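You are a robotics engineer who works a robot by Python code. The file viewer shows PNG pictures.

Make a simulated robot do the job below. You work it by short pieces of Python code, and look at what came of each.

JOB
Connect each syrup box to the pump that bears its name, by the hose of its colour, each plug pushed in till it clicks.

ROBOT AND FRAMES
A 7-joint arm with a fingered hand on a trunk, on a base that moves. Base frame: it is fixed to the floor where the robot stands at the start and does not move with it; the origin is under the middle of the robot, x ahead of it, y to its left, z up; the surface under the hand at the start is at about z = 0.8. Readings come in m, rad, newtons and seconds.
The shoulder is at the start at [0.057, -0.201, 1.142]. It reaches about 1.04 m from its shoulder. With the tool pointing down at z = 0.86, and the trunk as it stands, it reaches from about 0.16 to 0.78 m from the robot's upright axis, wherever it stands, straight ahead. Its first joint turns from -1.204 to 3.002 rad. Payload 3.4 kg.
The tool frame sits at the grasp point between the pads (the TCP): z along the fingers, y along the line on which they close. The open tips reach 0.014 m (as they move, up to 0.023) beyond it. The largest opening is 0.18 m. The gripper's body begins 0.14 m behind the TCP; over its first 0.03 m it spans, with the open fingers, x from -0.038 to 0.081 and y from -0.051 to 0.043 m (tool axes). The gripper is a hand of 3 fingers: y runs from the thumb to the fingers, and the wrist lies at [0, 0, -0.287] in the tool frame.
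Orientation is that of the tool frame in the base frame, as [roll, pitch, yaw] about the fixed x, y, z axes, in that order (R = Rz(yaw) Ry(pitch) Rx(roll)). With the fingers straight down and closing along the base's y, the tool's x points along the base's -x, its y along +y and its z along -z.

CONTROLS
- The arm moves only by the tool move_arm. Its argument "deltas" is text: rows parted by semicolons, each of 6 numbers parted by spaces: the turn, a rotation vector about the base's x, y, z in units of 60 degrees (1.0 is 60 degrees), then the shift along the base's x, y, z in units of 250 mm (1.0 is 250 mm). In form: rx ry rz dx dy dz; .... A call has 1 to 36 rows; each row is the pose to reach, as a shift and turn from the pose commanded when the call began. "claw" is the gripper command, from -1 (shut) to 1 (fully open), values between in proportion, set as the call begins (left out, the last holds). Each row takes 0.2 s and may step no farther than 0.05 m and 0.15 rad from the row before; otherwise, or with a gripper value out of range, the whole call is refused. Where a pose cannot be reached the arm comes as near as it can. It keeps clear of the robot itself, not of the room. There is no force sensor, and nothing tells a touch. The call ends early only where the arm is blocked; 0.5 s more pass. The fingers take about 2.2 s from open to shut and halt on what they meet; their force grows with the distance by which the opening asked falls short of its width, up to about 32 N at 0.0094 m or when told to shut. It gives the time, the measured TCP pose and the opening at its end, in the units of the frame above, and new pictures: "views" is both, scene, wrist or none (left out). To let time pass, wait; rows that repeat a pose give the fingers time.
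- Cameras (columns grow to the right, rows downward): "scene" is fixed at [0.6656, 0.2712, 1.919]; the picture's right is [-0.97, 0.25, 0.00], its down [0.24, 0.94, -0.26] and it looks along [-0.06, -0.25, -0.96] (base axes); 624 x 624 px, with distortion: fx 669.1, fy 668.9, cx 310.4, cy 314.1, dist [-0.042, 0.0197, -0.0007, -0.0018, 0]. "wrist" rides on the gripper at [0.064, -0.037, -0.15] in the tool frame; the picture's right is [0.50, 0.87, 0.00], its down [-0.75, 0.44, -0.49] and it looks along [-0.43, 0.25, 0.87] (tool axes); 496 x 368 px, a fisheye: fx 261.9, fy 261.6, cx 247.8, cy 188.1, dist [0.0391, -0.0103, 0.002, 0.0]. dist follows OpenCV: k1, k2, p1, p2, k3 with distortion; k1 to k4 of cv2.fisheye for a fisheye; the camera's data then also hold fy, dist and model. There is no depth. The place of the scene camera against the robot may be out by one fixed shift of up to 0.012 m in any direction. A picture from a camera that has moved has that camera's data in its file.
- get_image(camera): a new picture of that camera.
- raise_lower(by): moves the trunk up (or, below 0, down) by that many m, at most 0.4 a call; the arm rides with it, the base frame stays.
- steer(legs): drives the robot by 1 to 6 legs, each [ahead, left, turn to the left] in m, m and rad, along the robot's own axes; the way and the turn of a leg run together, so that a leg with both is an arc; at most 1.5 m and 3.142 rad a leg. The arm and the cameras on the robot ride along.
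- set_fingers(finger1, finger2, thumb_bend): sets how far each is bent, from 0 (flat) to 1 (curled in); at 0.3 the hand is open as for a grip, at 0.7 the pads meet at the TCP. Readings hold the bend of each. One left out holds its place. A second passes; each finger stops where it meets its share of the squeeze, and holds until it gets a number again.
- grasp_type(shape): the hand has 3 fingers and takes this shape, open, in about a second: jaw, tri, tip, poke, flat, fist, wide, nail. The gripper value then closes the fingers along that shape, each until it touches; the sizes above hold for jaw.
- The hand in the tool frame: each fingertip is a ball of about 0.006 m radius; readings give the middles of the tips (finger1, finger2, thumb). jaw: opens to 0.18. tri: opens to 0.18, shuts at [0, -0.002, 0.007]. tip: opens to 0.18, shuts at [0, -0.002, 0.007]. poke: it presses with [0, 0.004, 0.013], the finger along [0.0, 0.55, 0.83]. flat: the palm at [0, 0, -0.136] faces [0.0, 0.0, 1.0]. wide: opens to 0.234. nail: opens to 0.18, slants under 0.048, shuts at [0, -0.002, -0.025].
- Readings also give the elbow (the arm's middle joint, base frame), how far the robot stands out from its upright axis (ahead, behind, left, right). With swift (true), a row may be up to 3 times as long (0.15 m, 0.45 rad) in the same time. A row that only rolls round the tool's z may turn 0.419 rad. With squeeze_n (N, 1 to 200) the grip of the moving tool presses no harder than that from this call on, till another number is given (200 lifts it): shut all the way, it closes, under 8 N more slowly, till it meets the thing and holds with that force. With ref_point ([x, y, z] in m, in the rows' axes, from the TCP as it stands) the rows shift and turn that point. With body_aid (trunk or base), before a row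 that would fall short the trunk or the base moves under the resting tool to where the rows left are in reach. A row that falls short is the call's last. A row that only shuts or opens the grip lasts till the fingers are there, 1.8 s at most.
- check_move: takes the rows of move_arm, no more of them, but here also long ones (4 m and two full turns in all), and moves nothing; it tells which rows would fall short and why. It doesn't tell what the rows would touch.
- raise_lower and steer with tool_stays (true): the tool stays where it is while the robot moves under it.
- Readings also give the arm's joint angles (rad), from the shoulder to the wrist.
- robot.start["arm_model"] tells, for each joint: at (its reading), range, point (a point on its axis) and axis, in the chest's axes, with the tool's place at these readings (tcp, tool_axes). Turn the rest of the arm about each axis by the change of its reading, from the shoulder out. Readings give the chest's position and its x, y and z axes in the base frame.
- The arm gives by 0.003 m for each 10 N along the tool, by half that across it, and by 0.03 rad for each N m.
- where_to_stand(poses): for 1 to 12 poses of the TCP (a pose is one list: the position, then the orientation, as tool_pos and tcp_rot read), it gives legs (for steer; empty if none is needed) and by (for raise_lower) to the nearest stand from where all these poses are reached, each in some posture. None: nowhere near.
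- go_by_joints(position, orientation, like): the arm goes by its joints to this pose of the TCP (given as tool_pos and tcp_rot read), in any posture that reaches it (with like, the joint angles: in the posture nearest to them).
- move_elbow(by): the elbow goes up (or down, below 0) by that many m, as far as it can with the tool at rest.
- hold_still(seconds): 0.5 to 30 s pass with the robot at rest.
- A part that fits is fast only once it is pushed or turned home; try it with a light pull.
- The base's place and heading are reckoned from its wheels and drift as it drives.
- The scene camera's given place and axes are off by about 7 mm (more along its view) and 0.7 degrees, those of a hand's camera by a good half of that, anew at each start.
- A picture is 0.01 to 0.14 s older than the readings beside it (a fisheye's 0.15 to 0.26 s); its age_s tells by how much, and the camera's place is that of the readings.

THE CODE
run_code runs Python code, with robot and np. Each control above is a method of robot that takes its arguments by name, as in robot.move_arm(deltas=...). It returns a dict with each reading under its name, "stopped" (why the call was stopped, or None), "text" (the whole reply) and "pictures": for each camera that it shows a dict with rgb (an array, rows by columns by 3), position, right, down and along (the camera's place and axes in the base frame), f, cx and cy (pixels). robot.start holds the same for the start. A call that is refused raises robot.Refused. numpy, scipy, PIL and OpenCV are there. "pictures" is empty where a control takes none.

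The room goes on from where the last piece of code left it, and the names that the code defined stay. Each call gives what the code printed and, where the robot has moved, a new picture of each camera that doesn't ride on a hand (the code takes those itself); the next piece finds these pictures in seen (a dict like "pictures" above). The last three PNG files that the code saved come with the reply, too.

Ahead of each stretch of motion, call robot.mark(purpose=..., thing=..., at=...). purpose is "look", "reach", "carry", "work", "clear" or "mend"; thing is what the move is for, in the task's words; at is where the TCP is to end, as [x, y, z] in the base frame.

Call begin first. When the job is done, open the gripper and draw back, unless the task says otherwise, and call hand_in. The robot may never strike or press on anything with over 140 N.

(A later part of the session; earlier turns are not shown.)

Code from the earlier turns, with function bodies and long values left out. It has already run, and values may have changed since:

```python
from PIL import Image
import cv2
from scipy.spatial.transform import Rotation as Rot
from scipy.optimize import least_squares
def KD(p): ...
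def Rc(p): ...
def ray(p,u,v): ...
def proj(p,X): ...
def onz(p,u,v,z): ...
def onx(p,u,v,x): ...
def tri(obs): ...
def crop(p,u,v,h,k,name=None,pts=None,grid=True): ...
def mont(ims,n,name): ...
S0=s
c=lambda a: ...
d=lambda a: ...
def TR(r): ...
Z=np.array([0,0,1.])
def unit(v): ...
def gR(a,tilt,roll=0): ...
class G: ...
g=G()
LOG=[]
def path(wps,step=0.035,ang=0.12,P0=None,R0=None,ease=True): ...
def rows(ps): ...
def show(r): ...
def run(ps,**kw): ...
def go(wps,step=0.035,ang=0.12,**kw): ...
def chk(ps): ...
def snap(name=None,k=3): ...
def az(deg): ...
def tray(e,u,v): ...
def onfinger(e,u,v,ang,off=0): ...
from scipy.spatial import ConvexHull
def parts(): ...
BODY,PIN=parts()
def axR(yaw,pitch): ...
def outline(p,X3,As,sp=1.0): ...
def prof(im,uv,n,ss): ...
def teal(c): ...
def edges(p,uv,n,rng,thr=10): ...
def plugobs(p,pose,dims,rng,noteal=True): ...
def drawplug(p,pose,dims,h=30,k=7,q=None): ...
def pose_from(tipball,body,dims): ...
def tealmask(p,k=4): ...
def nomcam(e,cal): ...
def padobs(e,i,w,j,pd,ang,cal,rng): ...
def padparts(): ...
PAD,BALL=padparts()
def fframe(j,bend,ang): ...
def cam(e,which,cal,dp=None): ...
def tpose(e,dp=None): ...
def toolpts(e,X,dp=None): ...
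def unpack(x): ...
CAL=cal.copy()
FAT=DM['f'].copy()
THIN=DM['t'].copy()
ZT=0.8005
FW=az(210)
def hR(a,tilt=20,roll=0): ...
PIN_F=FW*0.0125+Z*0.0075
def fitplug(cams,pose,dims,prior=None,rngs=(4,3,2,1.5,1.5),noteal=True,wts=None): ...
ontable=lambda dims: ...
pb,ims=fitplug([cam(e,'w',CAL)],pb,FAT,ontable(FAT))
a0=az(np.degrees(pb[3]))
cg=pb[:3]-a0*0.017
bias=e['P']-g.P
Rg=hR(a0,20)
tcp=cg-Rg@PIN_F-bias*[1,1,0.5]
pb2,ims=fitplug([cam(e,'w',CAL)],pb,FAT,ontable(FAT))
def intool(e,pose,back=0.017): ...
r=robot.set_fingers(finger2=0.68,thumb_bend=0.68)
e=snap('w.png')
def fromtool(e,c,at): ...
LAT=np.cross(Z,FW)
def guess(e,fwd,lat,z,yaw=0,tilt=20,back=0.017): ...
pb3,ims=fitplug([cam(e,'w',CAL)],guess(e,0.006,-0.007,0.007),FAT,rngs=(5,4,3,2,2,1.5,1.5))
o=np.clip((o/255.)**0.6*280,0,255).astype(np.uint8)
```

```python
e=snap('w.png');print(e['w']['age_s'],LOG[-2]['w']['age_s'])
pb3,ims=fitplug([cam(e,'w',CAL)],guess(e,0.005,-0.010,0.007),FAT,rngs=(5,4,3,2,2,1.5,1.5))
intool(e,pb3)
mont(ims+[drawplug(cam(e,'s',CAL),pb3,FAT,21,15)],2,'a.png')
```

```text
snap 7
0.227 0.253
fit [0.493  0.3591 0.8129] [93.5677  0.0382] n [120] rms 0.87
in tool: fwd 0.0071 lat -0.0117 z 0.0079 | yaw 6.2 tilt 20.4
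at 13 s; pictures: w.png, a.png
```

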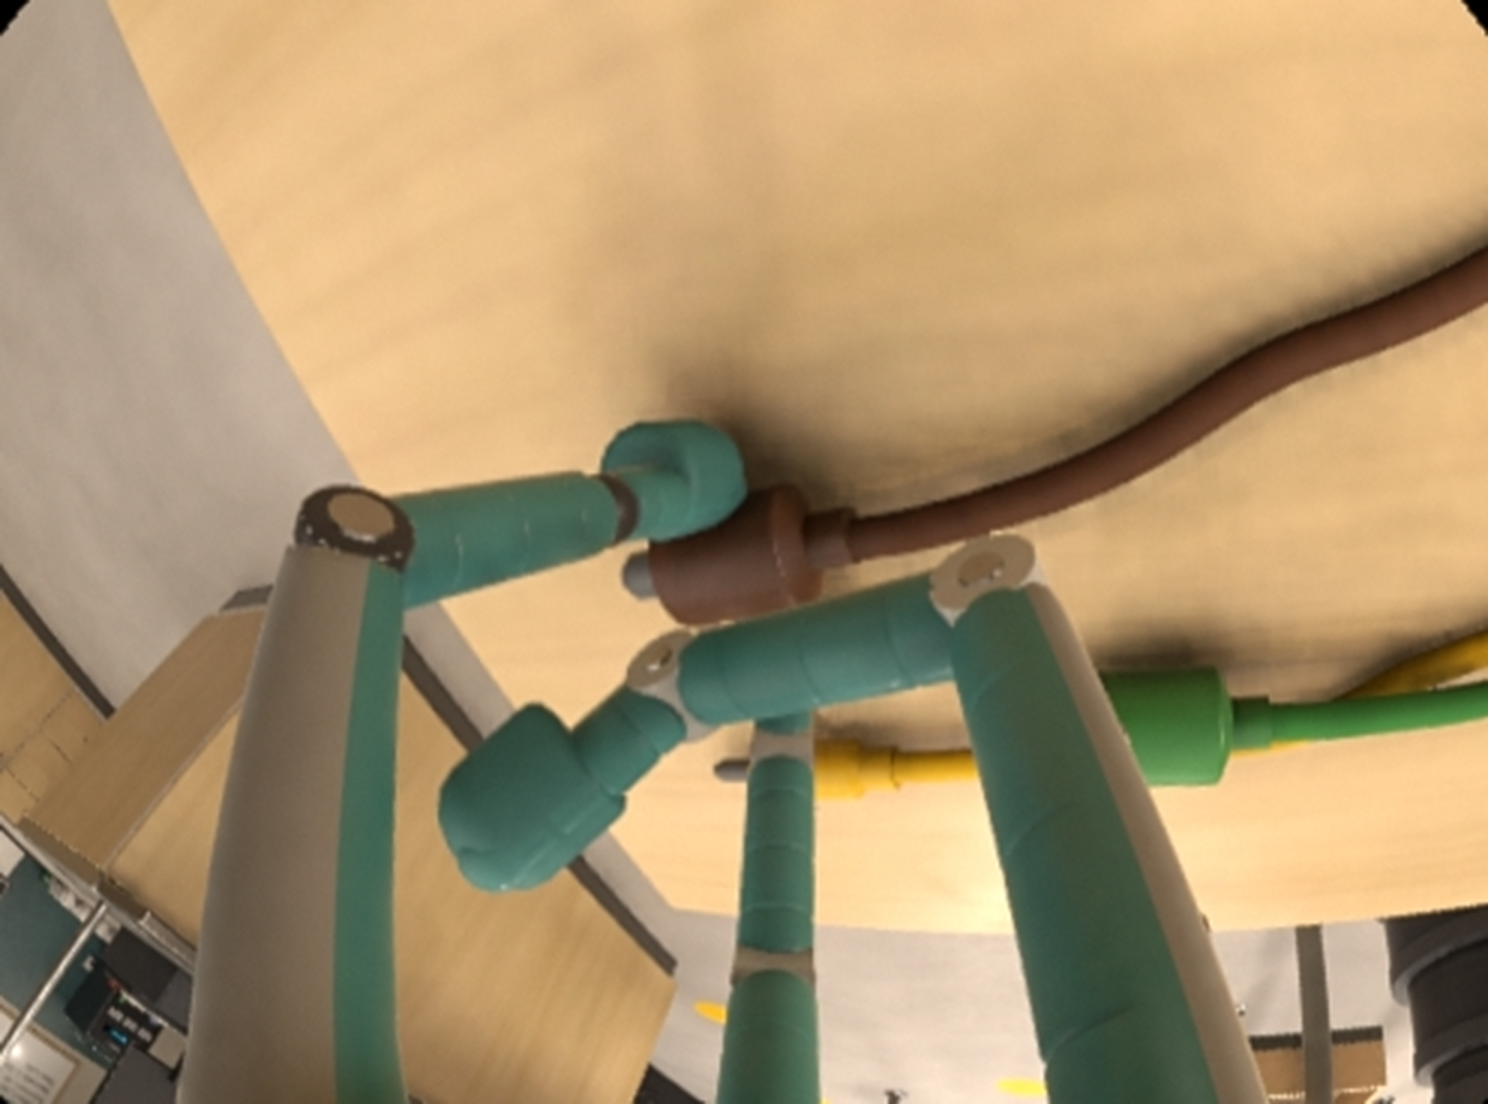

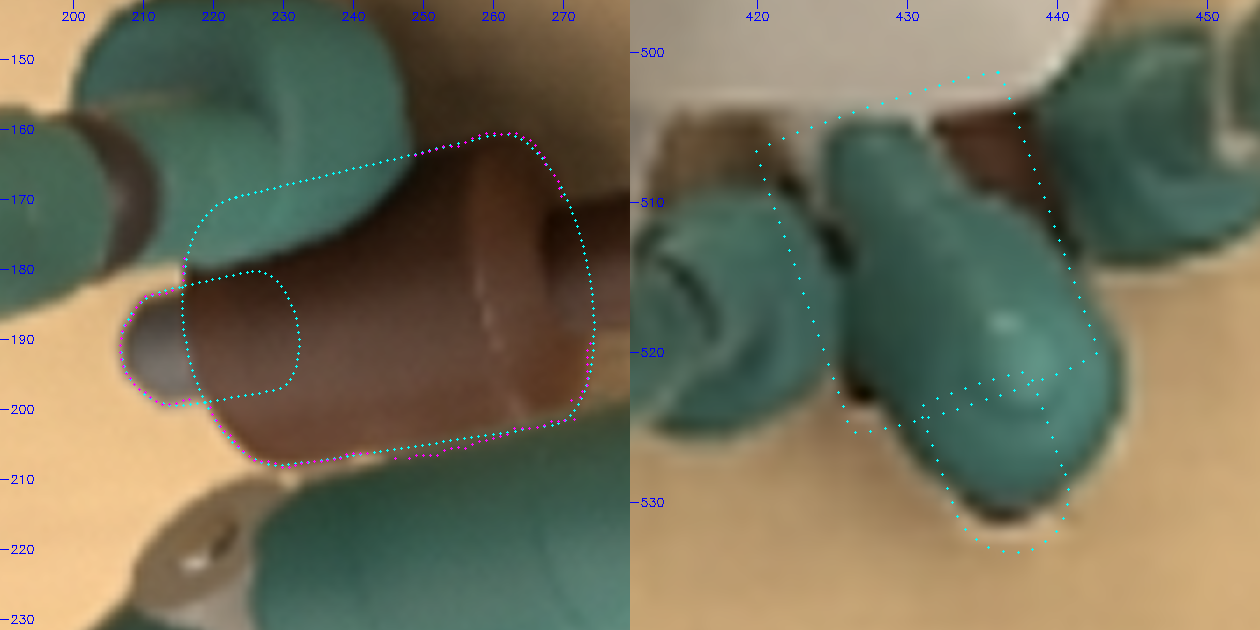

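```python
import time
def snap(name=None,k=3,wait=0.45):
    time.sleep(wait)
    p=robot.get_image(camera='wrist')['pictures']['wrist']; q=robot.get_image(camera='scene')['pictures']['scene']
    P,R=TR(g.last); e=dict(w=p,s=q,P=P,R=R,tips=np.array(g.last['fingertips']),cP=g.P.copy(),cR=g.R.copy()); LOG.append(e)
    if name: Image.fromarray(p['rgb']).resize((496*k,368*k),Image.LANCZOS).save(name)
    print('snap',len(LOG)-1,'cam in tool',(p['position']-P)@R); return e
robot.mark(purpose='carry',thing='fat plug of the brown (COLA) hose',at=[0.65,0.221,0.857])
r=go([(g.P+[0,-0.004,0.03],g.R)],step=0.01)
e=snap('w.png')
for t in e['tips']: print(t@FW,t@LAT,t[2])
pb3,ims=fitplug([cam(e,'w',CAL)],guess(e,0.006,-0.011,0.007,6,20),FAT,rngs=(5,4,3,2,2,1.5,1.5))
intool(e,pb3)
mont(ims+[drawplug(cam(e,'s',CAL),pb3,FAT,21,15)],2,'a.png')
```

```text
t 14.1 P [0.5068 0.3303 0.846 ] err mm [ 2.3959  1.4773 -1.4087] rot err [0.0063 0.0023 0.    ] stop None 
  bend [1.0, 0.6, 0.69] tips [[-0.0386, -0.0219, -0.0692], [-0.0187, 0.0222, 0.0127], [0.0, -0.005, 0.0063]] w 0.0709 
  q [1.695, -0.115, -1.628, 1.497, 1.621, -1.162, -2.236] elbow [0.4353, -0.1254, 1.14]
snap 8 cam in tool [ 0.0648 -0.0371 -0.1508]
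0.04437858058607933 -0.00033404365712079995 -0.0692
0.005094675050768999 -0.02857576396401454 0.0127
0.0025000000000000005 0.004330127018922193 0.0063
fit [0.4934 0.353  0.8429] [89.4996  2.491 ] n [117] rms 0.93
in tool: fwd 0.0061 lat -0.0124 z 0.0064 | yaw 10.3 tilt 17.8
at 14 s; pictures: scene, w.png, a.png
```

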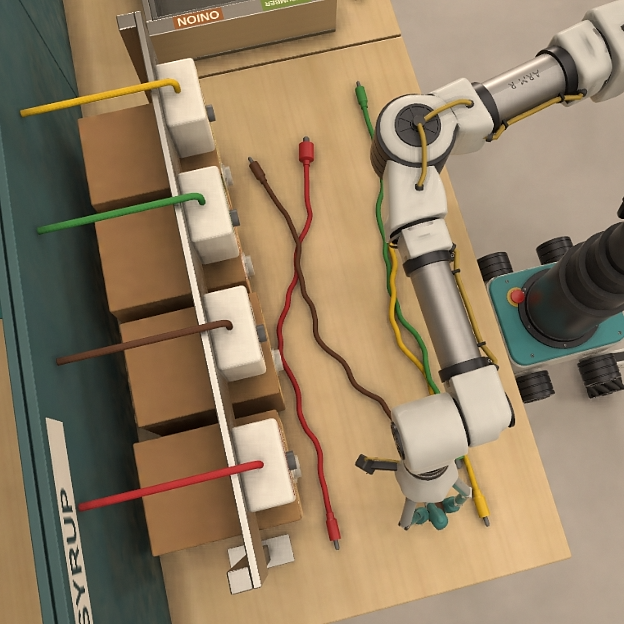

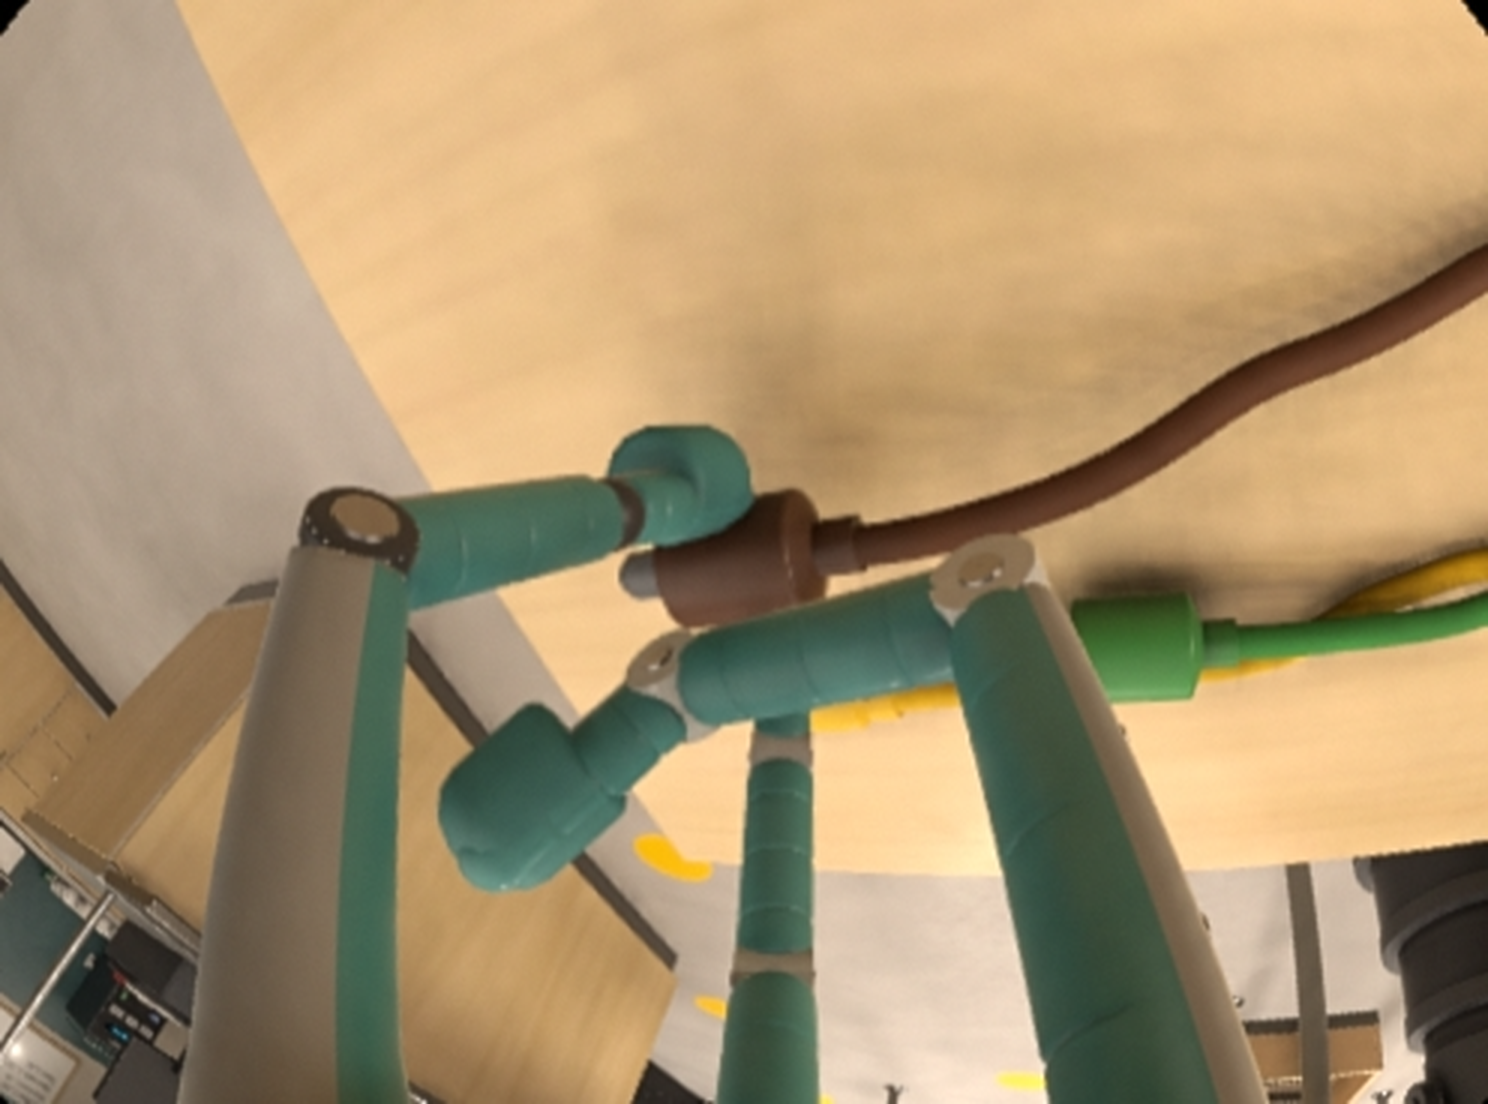

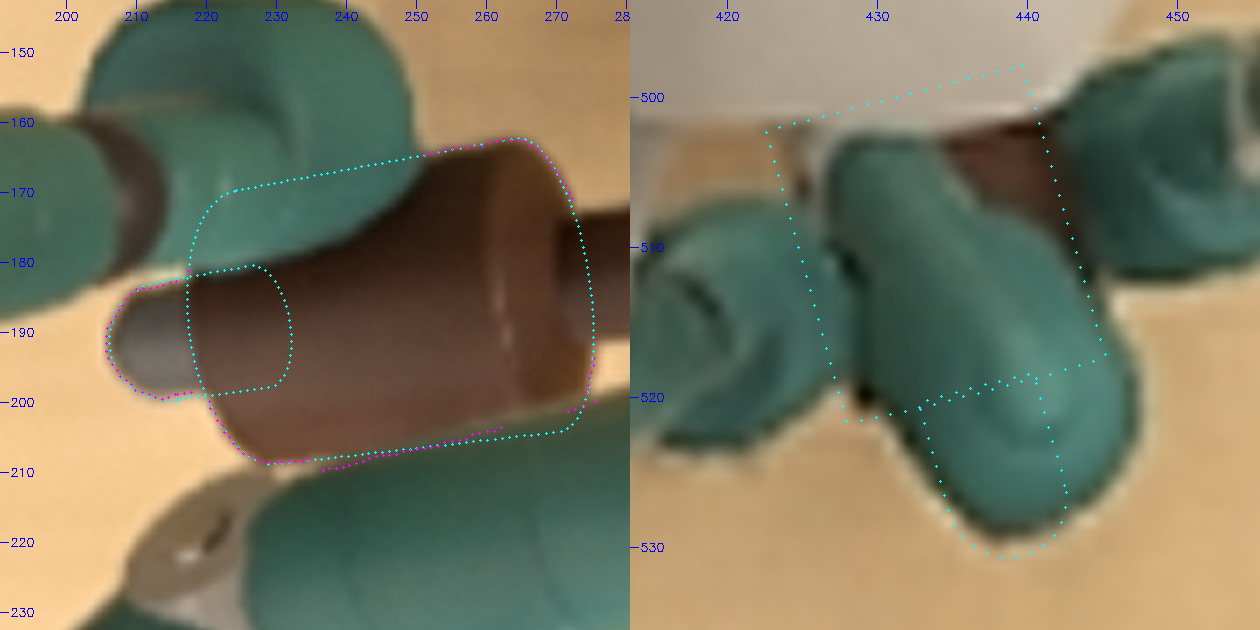

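```python
from scipy.ndimage import binary_dilation, binary_opening
def relparts():
    out=[]
    for al in (0,1):
        for t in np.linspace(0,2*np.pi,48,endpoint=False):
            A=np.zeros((3,6));A[0,1]=-1;A[0,5]=-al;A[1,4]=np.cos(t);A[2,4]=np.sin(t);out.append(A)
    return np.array(out)
REL=relparts()
if BODY.shape[2]==4:
    BODY=np.concatenate([BODY,np.zeros((len(BODY),3,2))],2);PIN=np.concatenate([PIN,np.zeros((len(PIN),3,2))],2)
    FAT=np.r_[FAT,0.006,0.011];THIN=np.r_[THIN,0.006,0.011]
def inh(H,uv): return np.array([cv2.pointPolygonTest(H,(float(a),float(b)),True) for a,b in uv])
def fmask(p):
    im=cv2.GaussianBlur(p['rgb'],(0,0),0.6).astype(float)
    m=(im[...,1]>im[...,0]*1.08)&(im[...,2]>im[...,0]*0.9)&(im[...,2]>im[...,1]*0.68)
    m=binary_opening(m,np.ones((2,2)))
    return binary_dilation(m,np.ones((3,3)),iterations=2 if p['model']=='fisheye' else 1)
def plugobs(p,pose,dims,rng,noteal=True):
    Rp=axR(pose[3],pose[4]); W=lambda A:(A@dims)@Rp.T+pose[:3]
    Ab,nb,Hb=outline(p,W(BODY),BODY); Ap,npn,Hp=outline(p,W(PIN),PIN); Ar,nr,Hr=outline(p,W(REL),REL)
    cp=(p['position']-pose[:3])@Rp
    k=inh(Hb,proj(p,W(Ap)))<-1.2; Ap,npn=Ap[k],npn[k]
    ub=proj(p,W(Ab)); k=(inh(Hr,ub)<-1.0)&((inh(Hp,ub)<-0.8)|(inh(Hp,ub)>1.5)&(cp[0]<0)); Ab,nb=Ab[k],nb[k]
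    al=-Ar[:,0,5]; k=(inh(Hb,proj(p,W(Ar)))<-1.2)&(al<0.85); Ar,nr=Ar[k],nr[k]
    A=np.concatenate([Ab,Ap,Ar]);n=np.concatenate([nb,npn,nr]); uv=proj(p,W(A)); q,ok,cc,ss,k=edges(p,uv,n,rng,thr=7)
    if noteal:
        m=fmask(p);H,Wd=m.shape;ok&=~m[np.clip(np.round(q[:,1]).astype(int),0,H-1),np.clip(np.round(q[:,0]).astype(int),0,Wd-1)]
    return A[ok],n[ok],q[ok]
def drawplug(p,pose,dims,h=30,k=7,q=None):
    Rp=axR(pose[3],pose[4]); W=lambda A:(A@dims)@Rp.T+pose[:3]; c=np.round(proj(p,W(BODY).mean(0)))
    o=crop(p,c[0],c[1],h,k);o=np.ascontiguousarray(np.clip((o/255.)**0.7*270,0,255).astype(np.uint8))
    pts=[proj(p,W(outline(p,W(Pt),Pt,1.0)[0])) for Pt in (BODY,PIN,REL)]+[proj(p,W(BODY[48:])),proj(p,W(REL[48::2]))]
    for a in (np.vstack(pts)-(c-h)+0.5)*k-0.5: cv2.circle(o,(int(round(a[0])),int(round(a[1]))),1,(0,255,255),-1)
    if q is not None:
        for a in (q-(c-h)+0.5)*k-0.5: cv2.circle(o,(int(round(a[0])),int(round(a[1]))),1,(255,0,255),-1)
    return o
e=snap()
ims=[]
for i,g0 in [(5,(0.0126,0,0.007,0,21)),(7,(0.006,-0.011,0.007,7,18)),(9,(0.005,-0.012,0.006,11,14))]:
    pp,im=fitplug([cam(LOG[i],'w',CAL)],guess(LOG[i],*g0),FAT,rngs=(4,3,2,2,1.5,1.5));intool(LOG[i],pp);ims+=im
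print(np.abs(cv2.GaussianBlur(LOG[8]['w']['rgb'][150:215,195:290].astype(float)-LOG[9]['w']['rgb'][150:215,195:290],(0,0),1)).max())
mont(ims,3,'a.png')
```

```text
snap 9 cam in tool [ 0.0648 -0.0371 -0.1508]
fit [0.5014 0.3653 0.814 ] [99.7214 -0.699 ] n [173] rms 0.4
in tool: fwd 0.0126 lat 0.0006 z 0.0072 | yaw 0.1 tilt 21.1
fit [0.4929 0.3593 0.8126] [93.5837  0.1437] n [118] rms 0.53
in tool: fwd 0.0071 lat -0.0118 z 0.0082 | yaw 6.2 tilt 20.3
fit [0.4935 0.3529 0.843 ] [89.0949  2.5054] n [113] rms 0.54
in tool: fwd 0.0060 lat -0.0124 z 0.0063 | yaw 10.7 tilt 17.8
7.206119866096598
at 14 s; pictures: a.png
```

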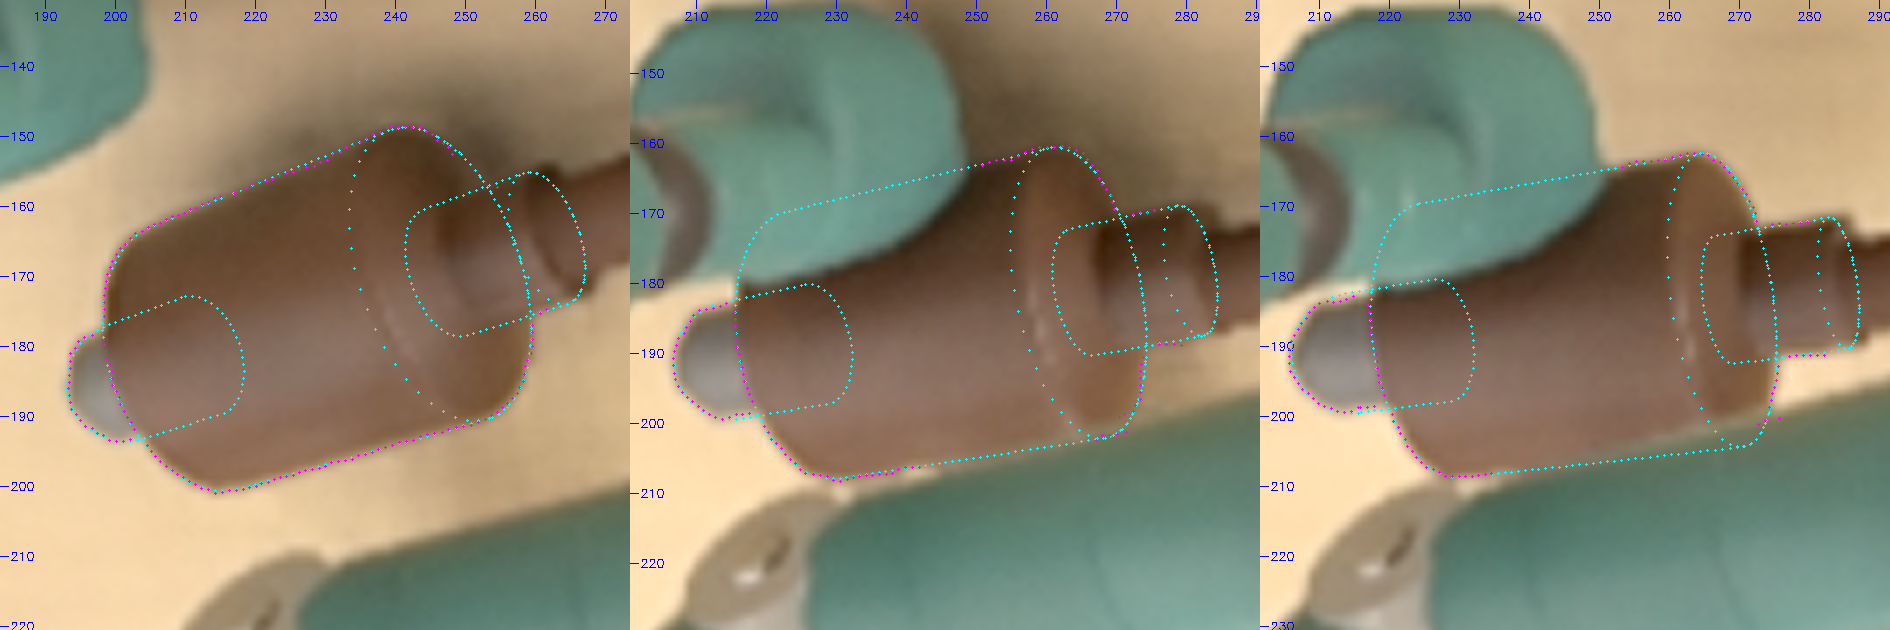

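```python
FAT[4:]=[0.0057,0.0125];THIN[4:]=[0.0057,0.0125]
e=LOG[9];pin=pp.copy();ax=axR(*pin[3:])[:,0]
ims=[]
for ang in (2.3,2.6,2.9):
    rad=az(30);xx=-rad*np.sin(ang)+Z*np.cos(ang);yy=rad*np.cos(ang)+Z*np.sin(ang);F=np.stack([xx,yy,np.cross(xx,yy)],1)
    X=toolpts(e,(PAD@np.array([0.006,0.012,0.006,0.007,-0.0214,0.011,0.0039]))@F.T+e['tips'][0])
    print(ang,'pad ahead of plug face',((X-pin[:3])@ax).max(),'height',(X[:,2]-pin[2]).mean())
    for w,h,k in (('w',45,6),('s',18,15)):
        p=cam(e,w,CAL);uv=proj(p,X);uv=uv[ConvexHull(uv).vertices];ims.append(crop(p,*uv.mean(0),h,k,pts=uv))
mont(ims[0::2]+ims[1::2],3,'a.png')
mont([crop(LOG[1]['w'],129,104,25,12),crop(LOG[1]['w'],67,24,25,12),crop(LOG[0]['w'],180,171,25,12),crop(LOG[0]['w'],154,223,25,12),crop(S0,296,466,25,12),crop(S0,278,360,25,12)],3,'b.png')
```

```text
2.3 pad ahead of plug face 0.013309417985391151 height 0.07294110425617227
2.6 pad ahead of plug face 0.01518887463065003 height 0.07378831627389609
2.9 pad ahead of plug face 0.017462026150154374 height 0.07548836041243122
at 14 s; pictures: a.png, b.png
```

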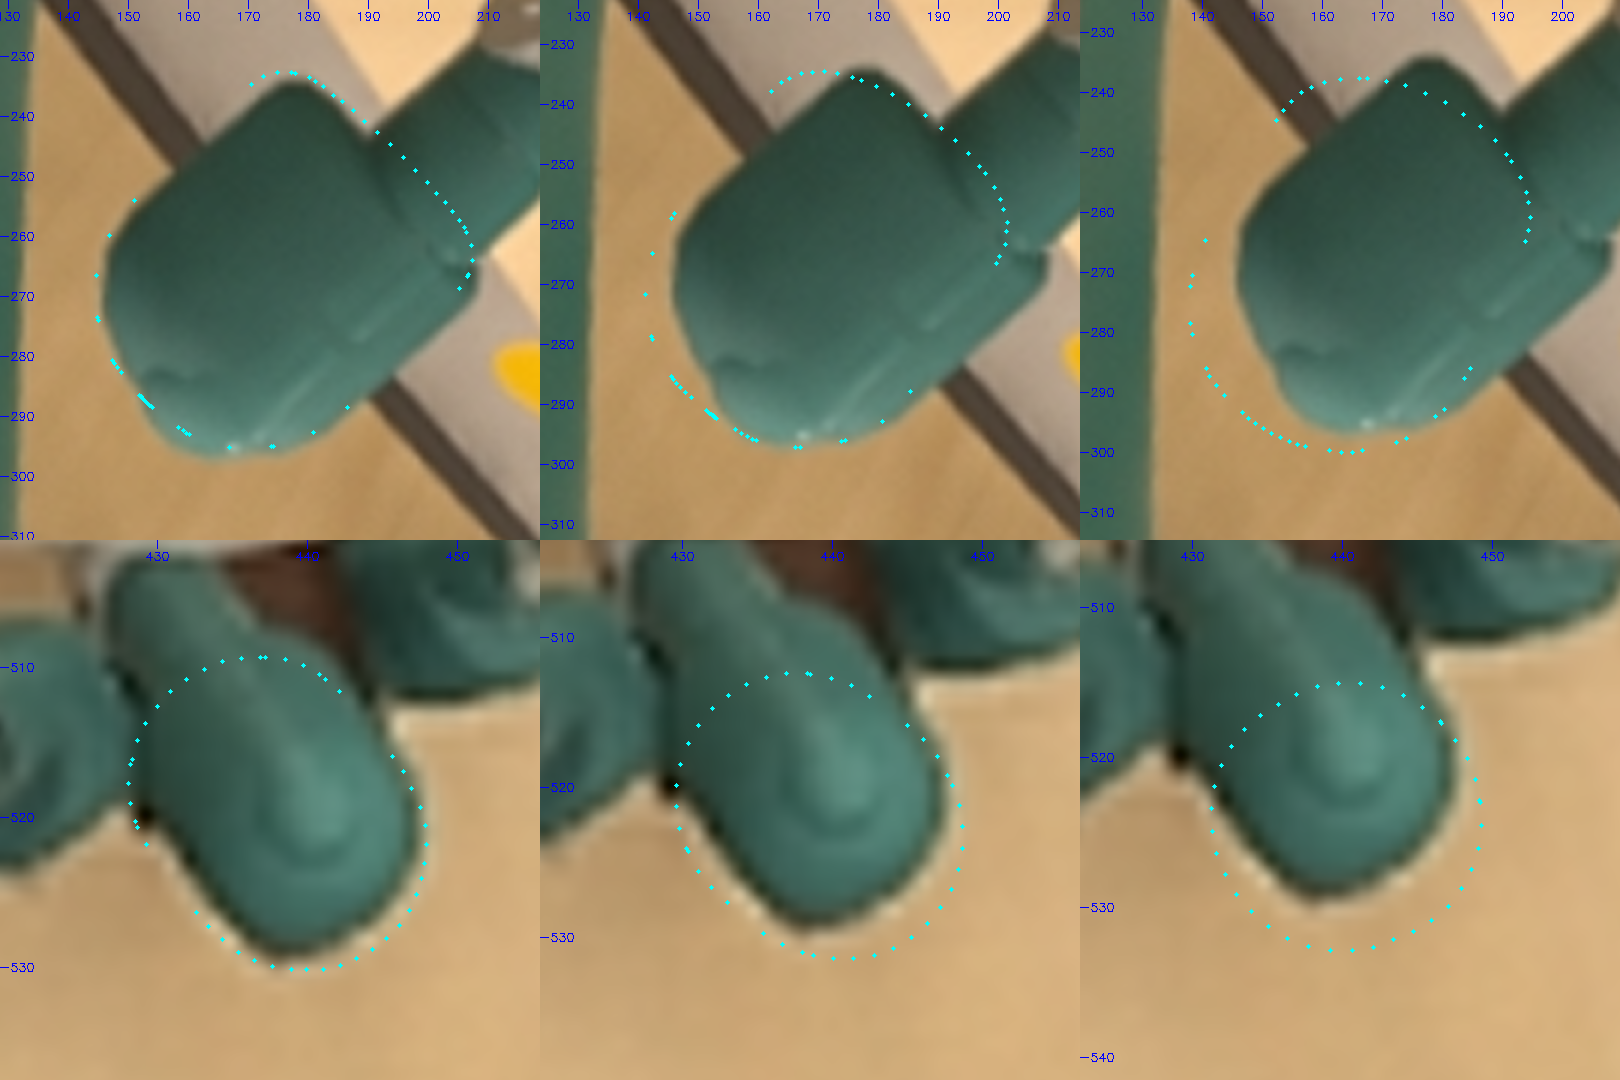

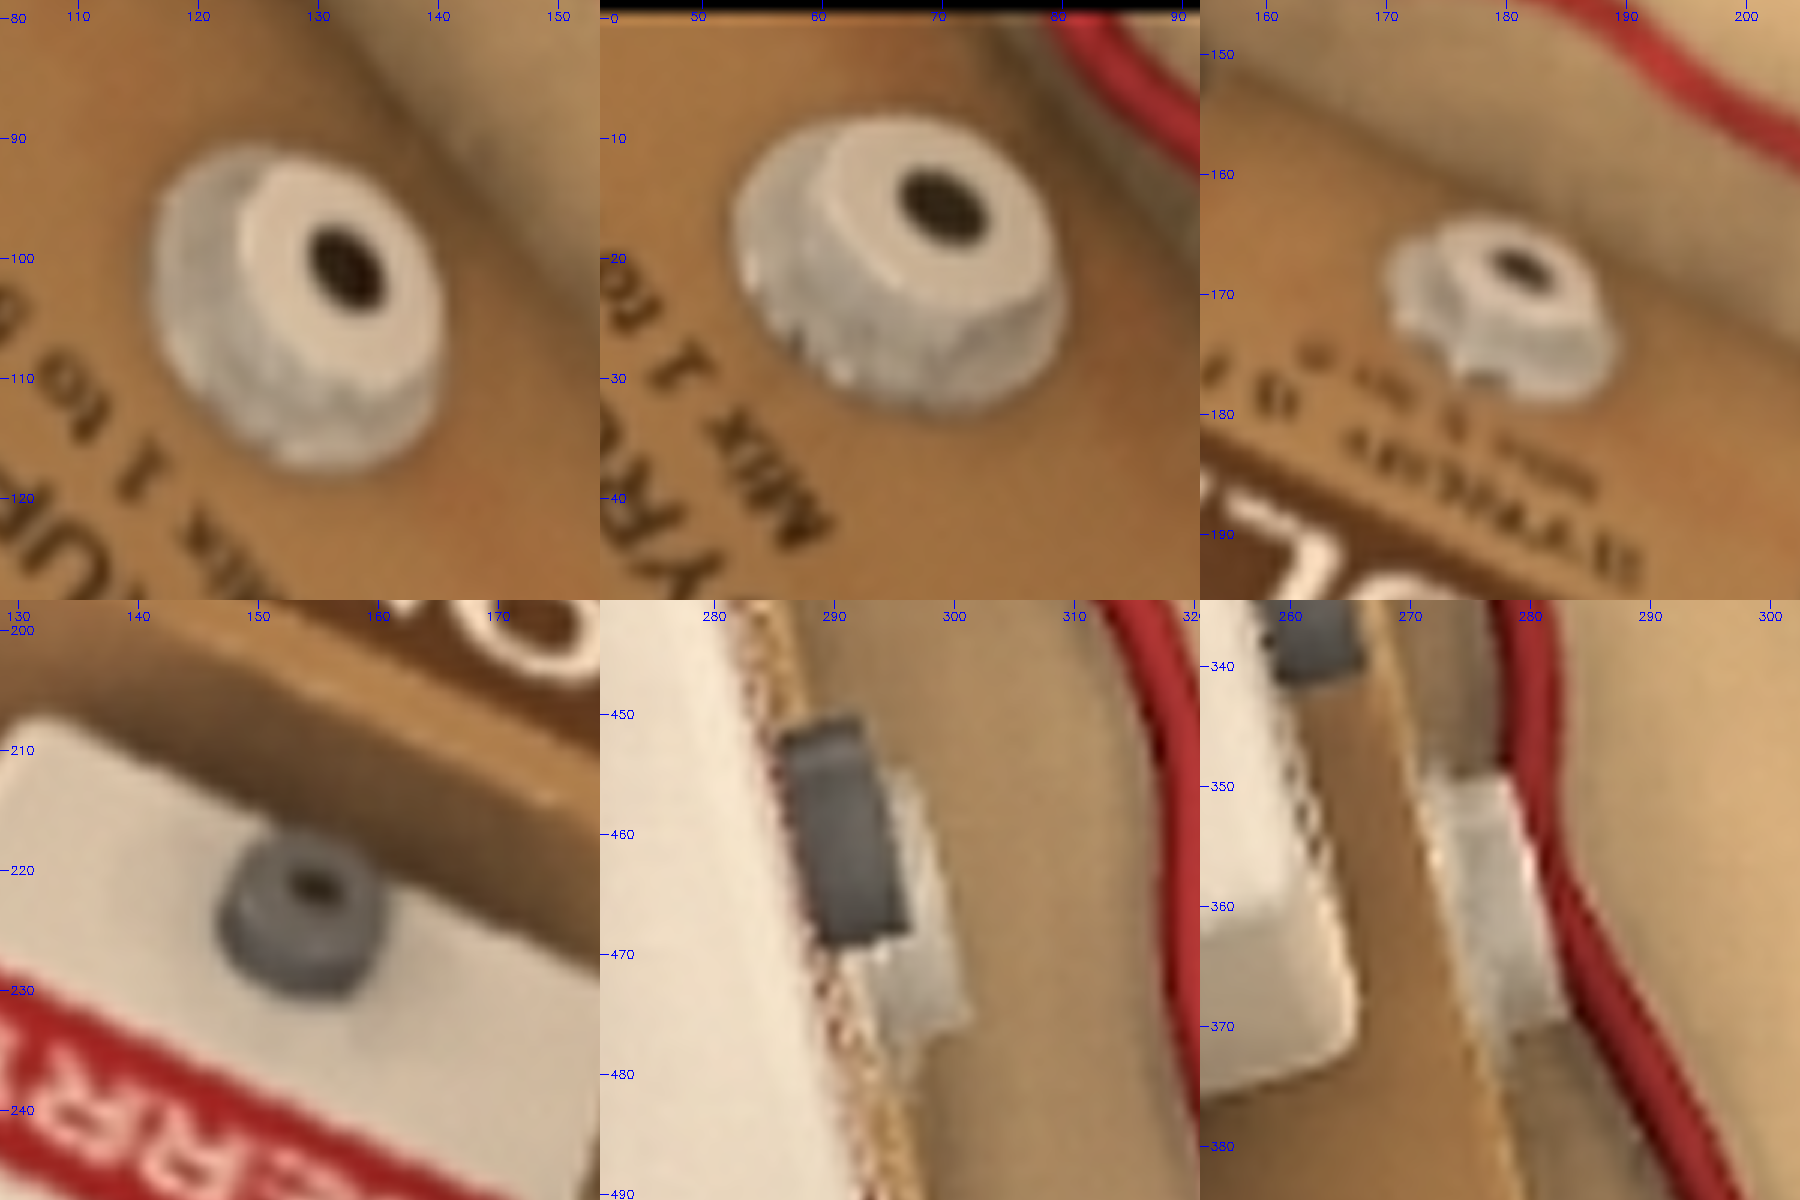

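```python
SC=cam(LOG[0],'s',CAL)
bx={'cola':[((385,1388),(754,1297)),((335,1108),(690,1027))],'lemon':[((348,1068),(703,990)),((302,812),(633,733))],'berry':[((277,778),(612,707))],'green':[((232,512),(545,440)),((197,297),(378,260))]}
for k,v in bx.items():
    for a,b in v:
        A=onz(SC,c(a[0]),c(a[1]),0.96);B=onz(SC,c(b[0]),c(b[1]),0.96);print(k,A,B,np.degrees(np.arctan2(*(A-B)[1::-1])).round(1))
A=onz(SC,c(345),c(30),1.16);B=onz(SC,c(650),c(1468),1.16);print('board',A,B,np.degrees(np.arctan2(*(B-A)[1::-1]))-90)
H=G();H.c,H.a=intool(e,pin)
def frame(a,dn):
    a=unit(a);z=unit(dn-a*(dn@a));return np.stack([a,np.cross(z,a),z],1)
def pose_for(face,a,roll=0):
    R=Rot.from_rotvec(unit(a)*np.radians(roll)).as_matrix()@frame(a,-Z)@frame(H.a,Z).T
    return np.array(face)-R@H.c,R
sock=np.array([0.6763,0.2211,0.8549])
wps=[pose_for([0.53,0.30,0.895],az(55)),pose_for([0.585,0.232,0.878],az(12)),pose_for(sock-[0.06,0,0],az(0))]
chk(path(wps))
r=go(wps,step=0.025,ang=0.11)
e=snap('w.png')
pin,ims=fitplug([cam(e,'w',CAL)],fromtool(e,H.c,H.a),FAT,rngs=(5,4,3,2,2,1.5,1.5));intool(e,pin)
mont(ims+[drawplug(cam(e,'s',CAL),pin,FAT,21,15)],2,'a.png')
```

```text
cola [0.9003 0.2945 0.96  ] [0.6936 0.2966 0.96  ] -0.6
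cola [0.8995 0.139  0.96  ] [0.6935 0.143  0.96  ] -1.1
lemon [0.8882 0.1186 0.96  ] [0.6813 0.1241 0.96  ] -1.5
lemon [ 0.8876 -0.0367  0.96  ] [ 0.6861 -0.0366  0.96  ] -0.0
berry [ 0.8985 -0.061   0.96  ] [ 0.6947 -0.0556  0.96  ] -1.5
green [ 0.8972 -0.2385  0.96  ] [ 0.6972 -0.2386  0.96  ] 0.0
green [ 0.8956 -0.3948  0.96  ] [ 0.7763 -0.3923  0.96  ] -1.2
board [ 0.7466 -0.3994  1.16  ] [0.7491 0.3483 1.16  ] -0.1926637769910542
in tool: fwd 0.0060 lat -0.0124 z 0.0063 | yaw 10.7 tilt 17.8
every row is in reach
fingertips at the last pose, as now bent (base frame): [[0.616, 0.218, 0.939], [0.599, 0.238, 0.848], [0.601, 0.205, 0.854]]
t 17.7 P [0.5963 0.2076 0.8601] err mm [ 2.2299 -0.18    0.2815] rot err [0.005  0.0007 0.0016] stop None 
  bend [1.0, 0.6, 0.69] tips [[-0.0386, -0.0219, -0.0692], [-0.02, 0.0221, 0.0117], [0.0001, -0.0049, 0.0048]] w 0.0708 
  q [1.84, -0.052, -1.787, 1.625, 1.391, -1.372, -0.578] elbow [0.4359, -0.1507, 1.1896]
snap 10 cam in tool [ 0.0641 -0.0363 -0.1494]
fit [0.6179 0.2213 0.8566] [-0.1429  2.443 ] n [113] rms 0.59
in tool: fwd 0.0057 lat -0.0128 z 0.0055 | yaw 11.1 tilt 15.3
at 18 s; pictures: scene, w.png, a.png
```

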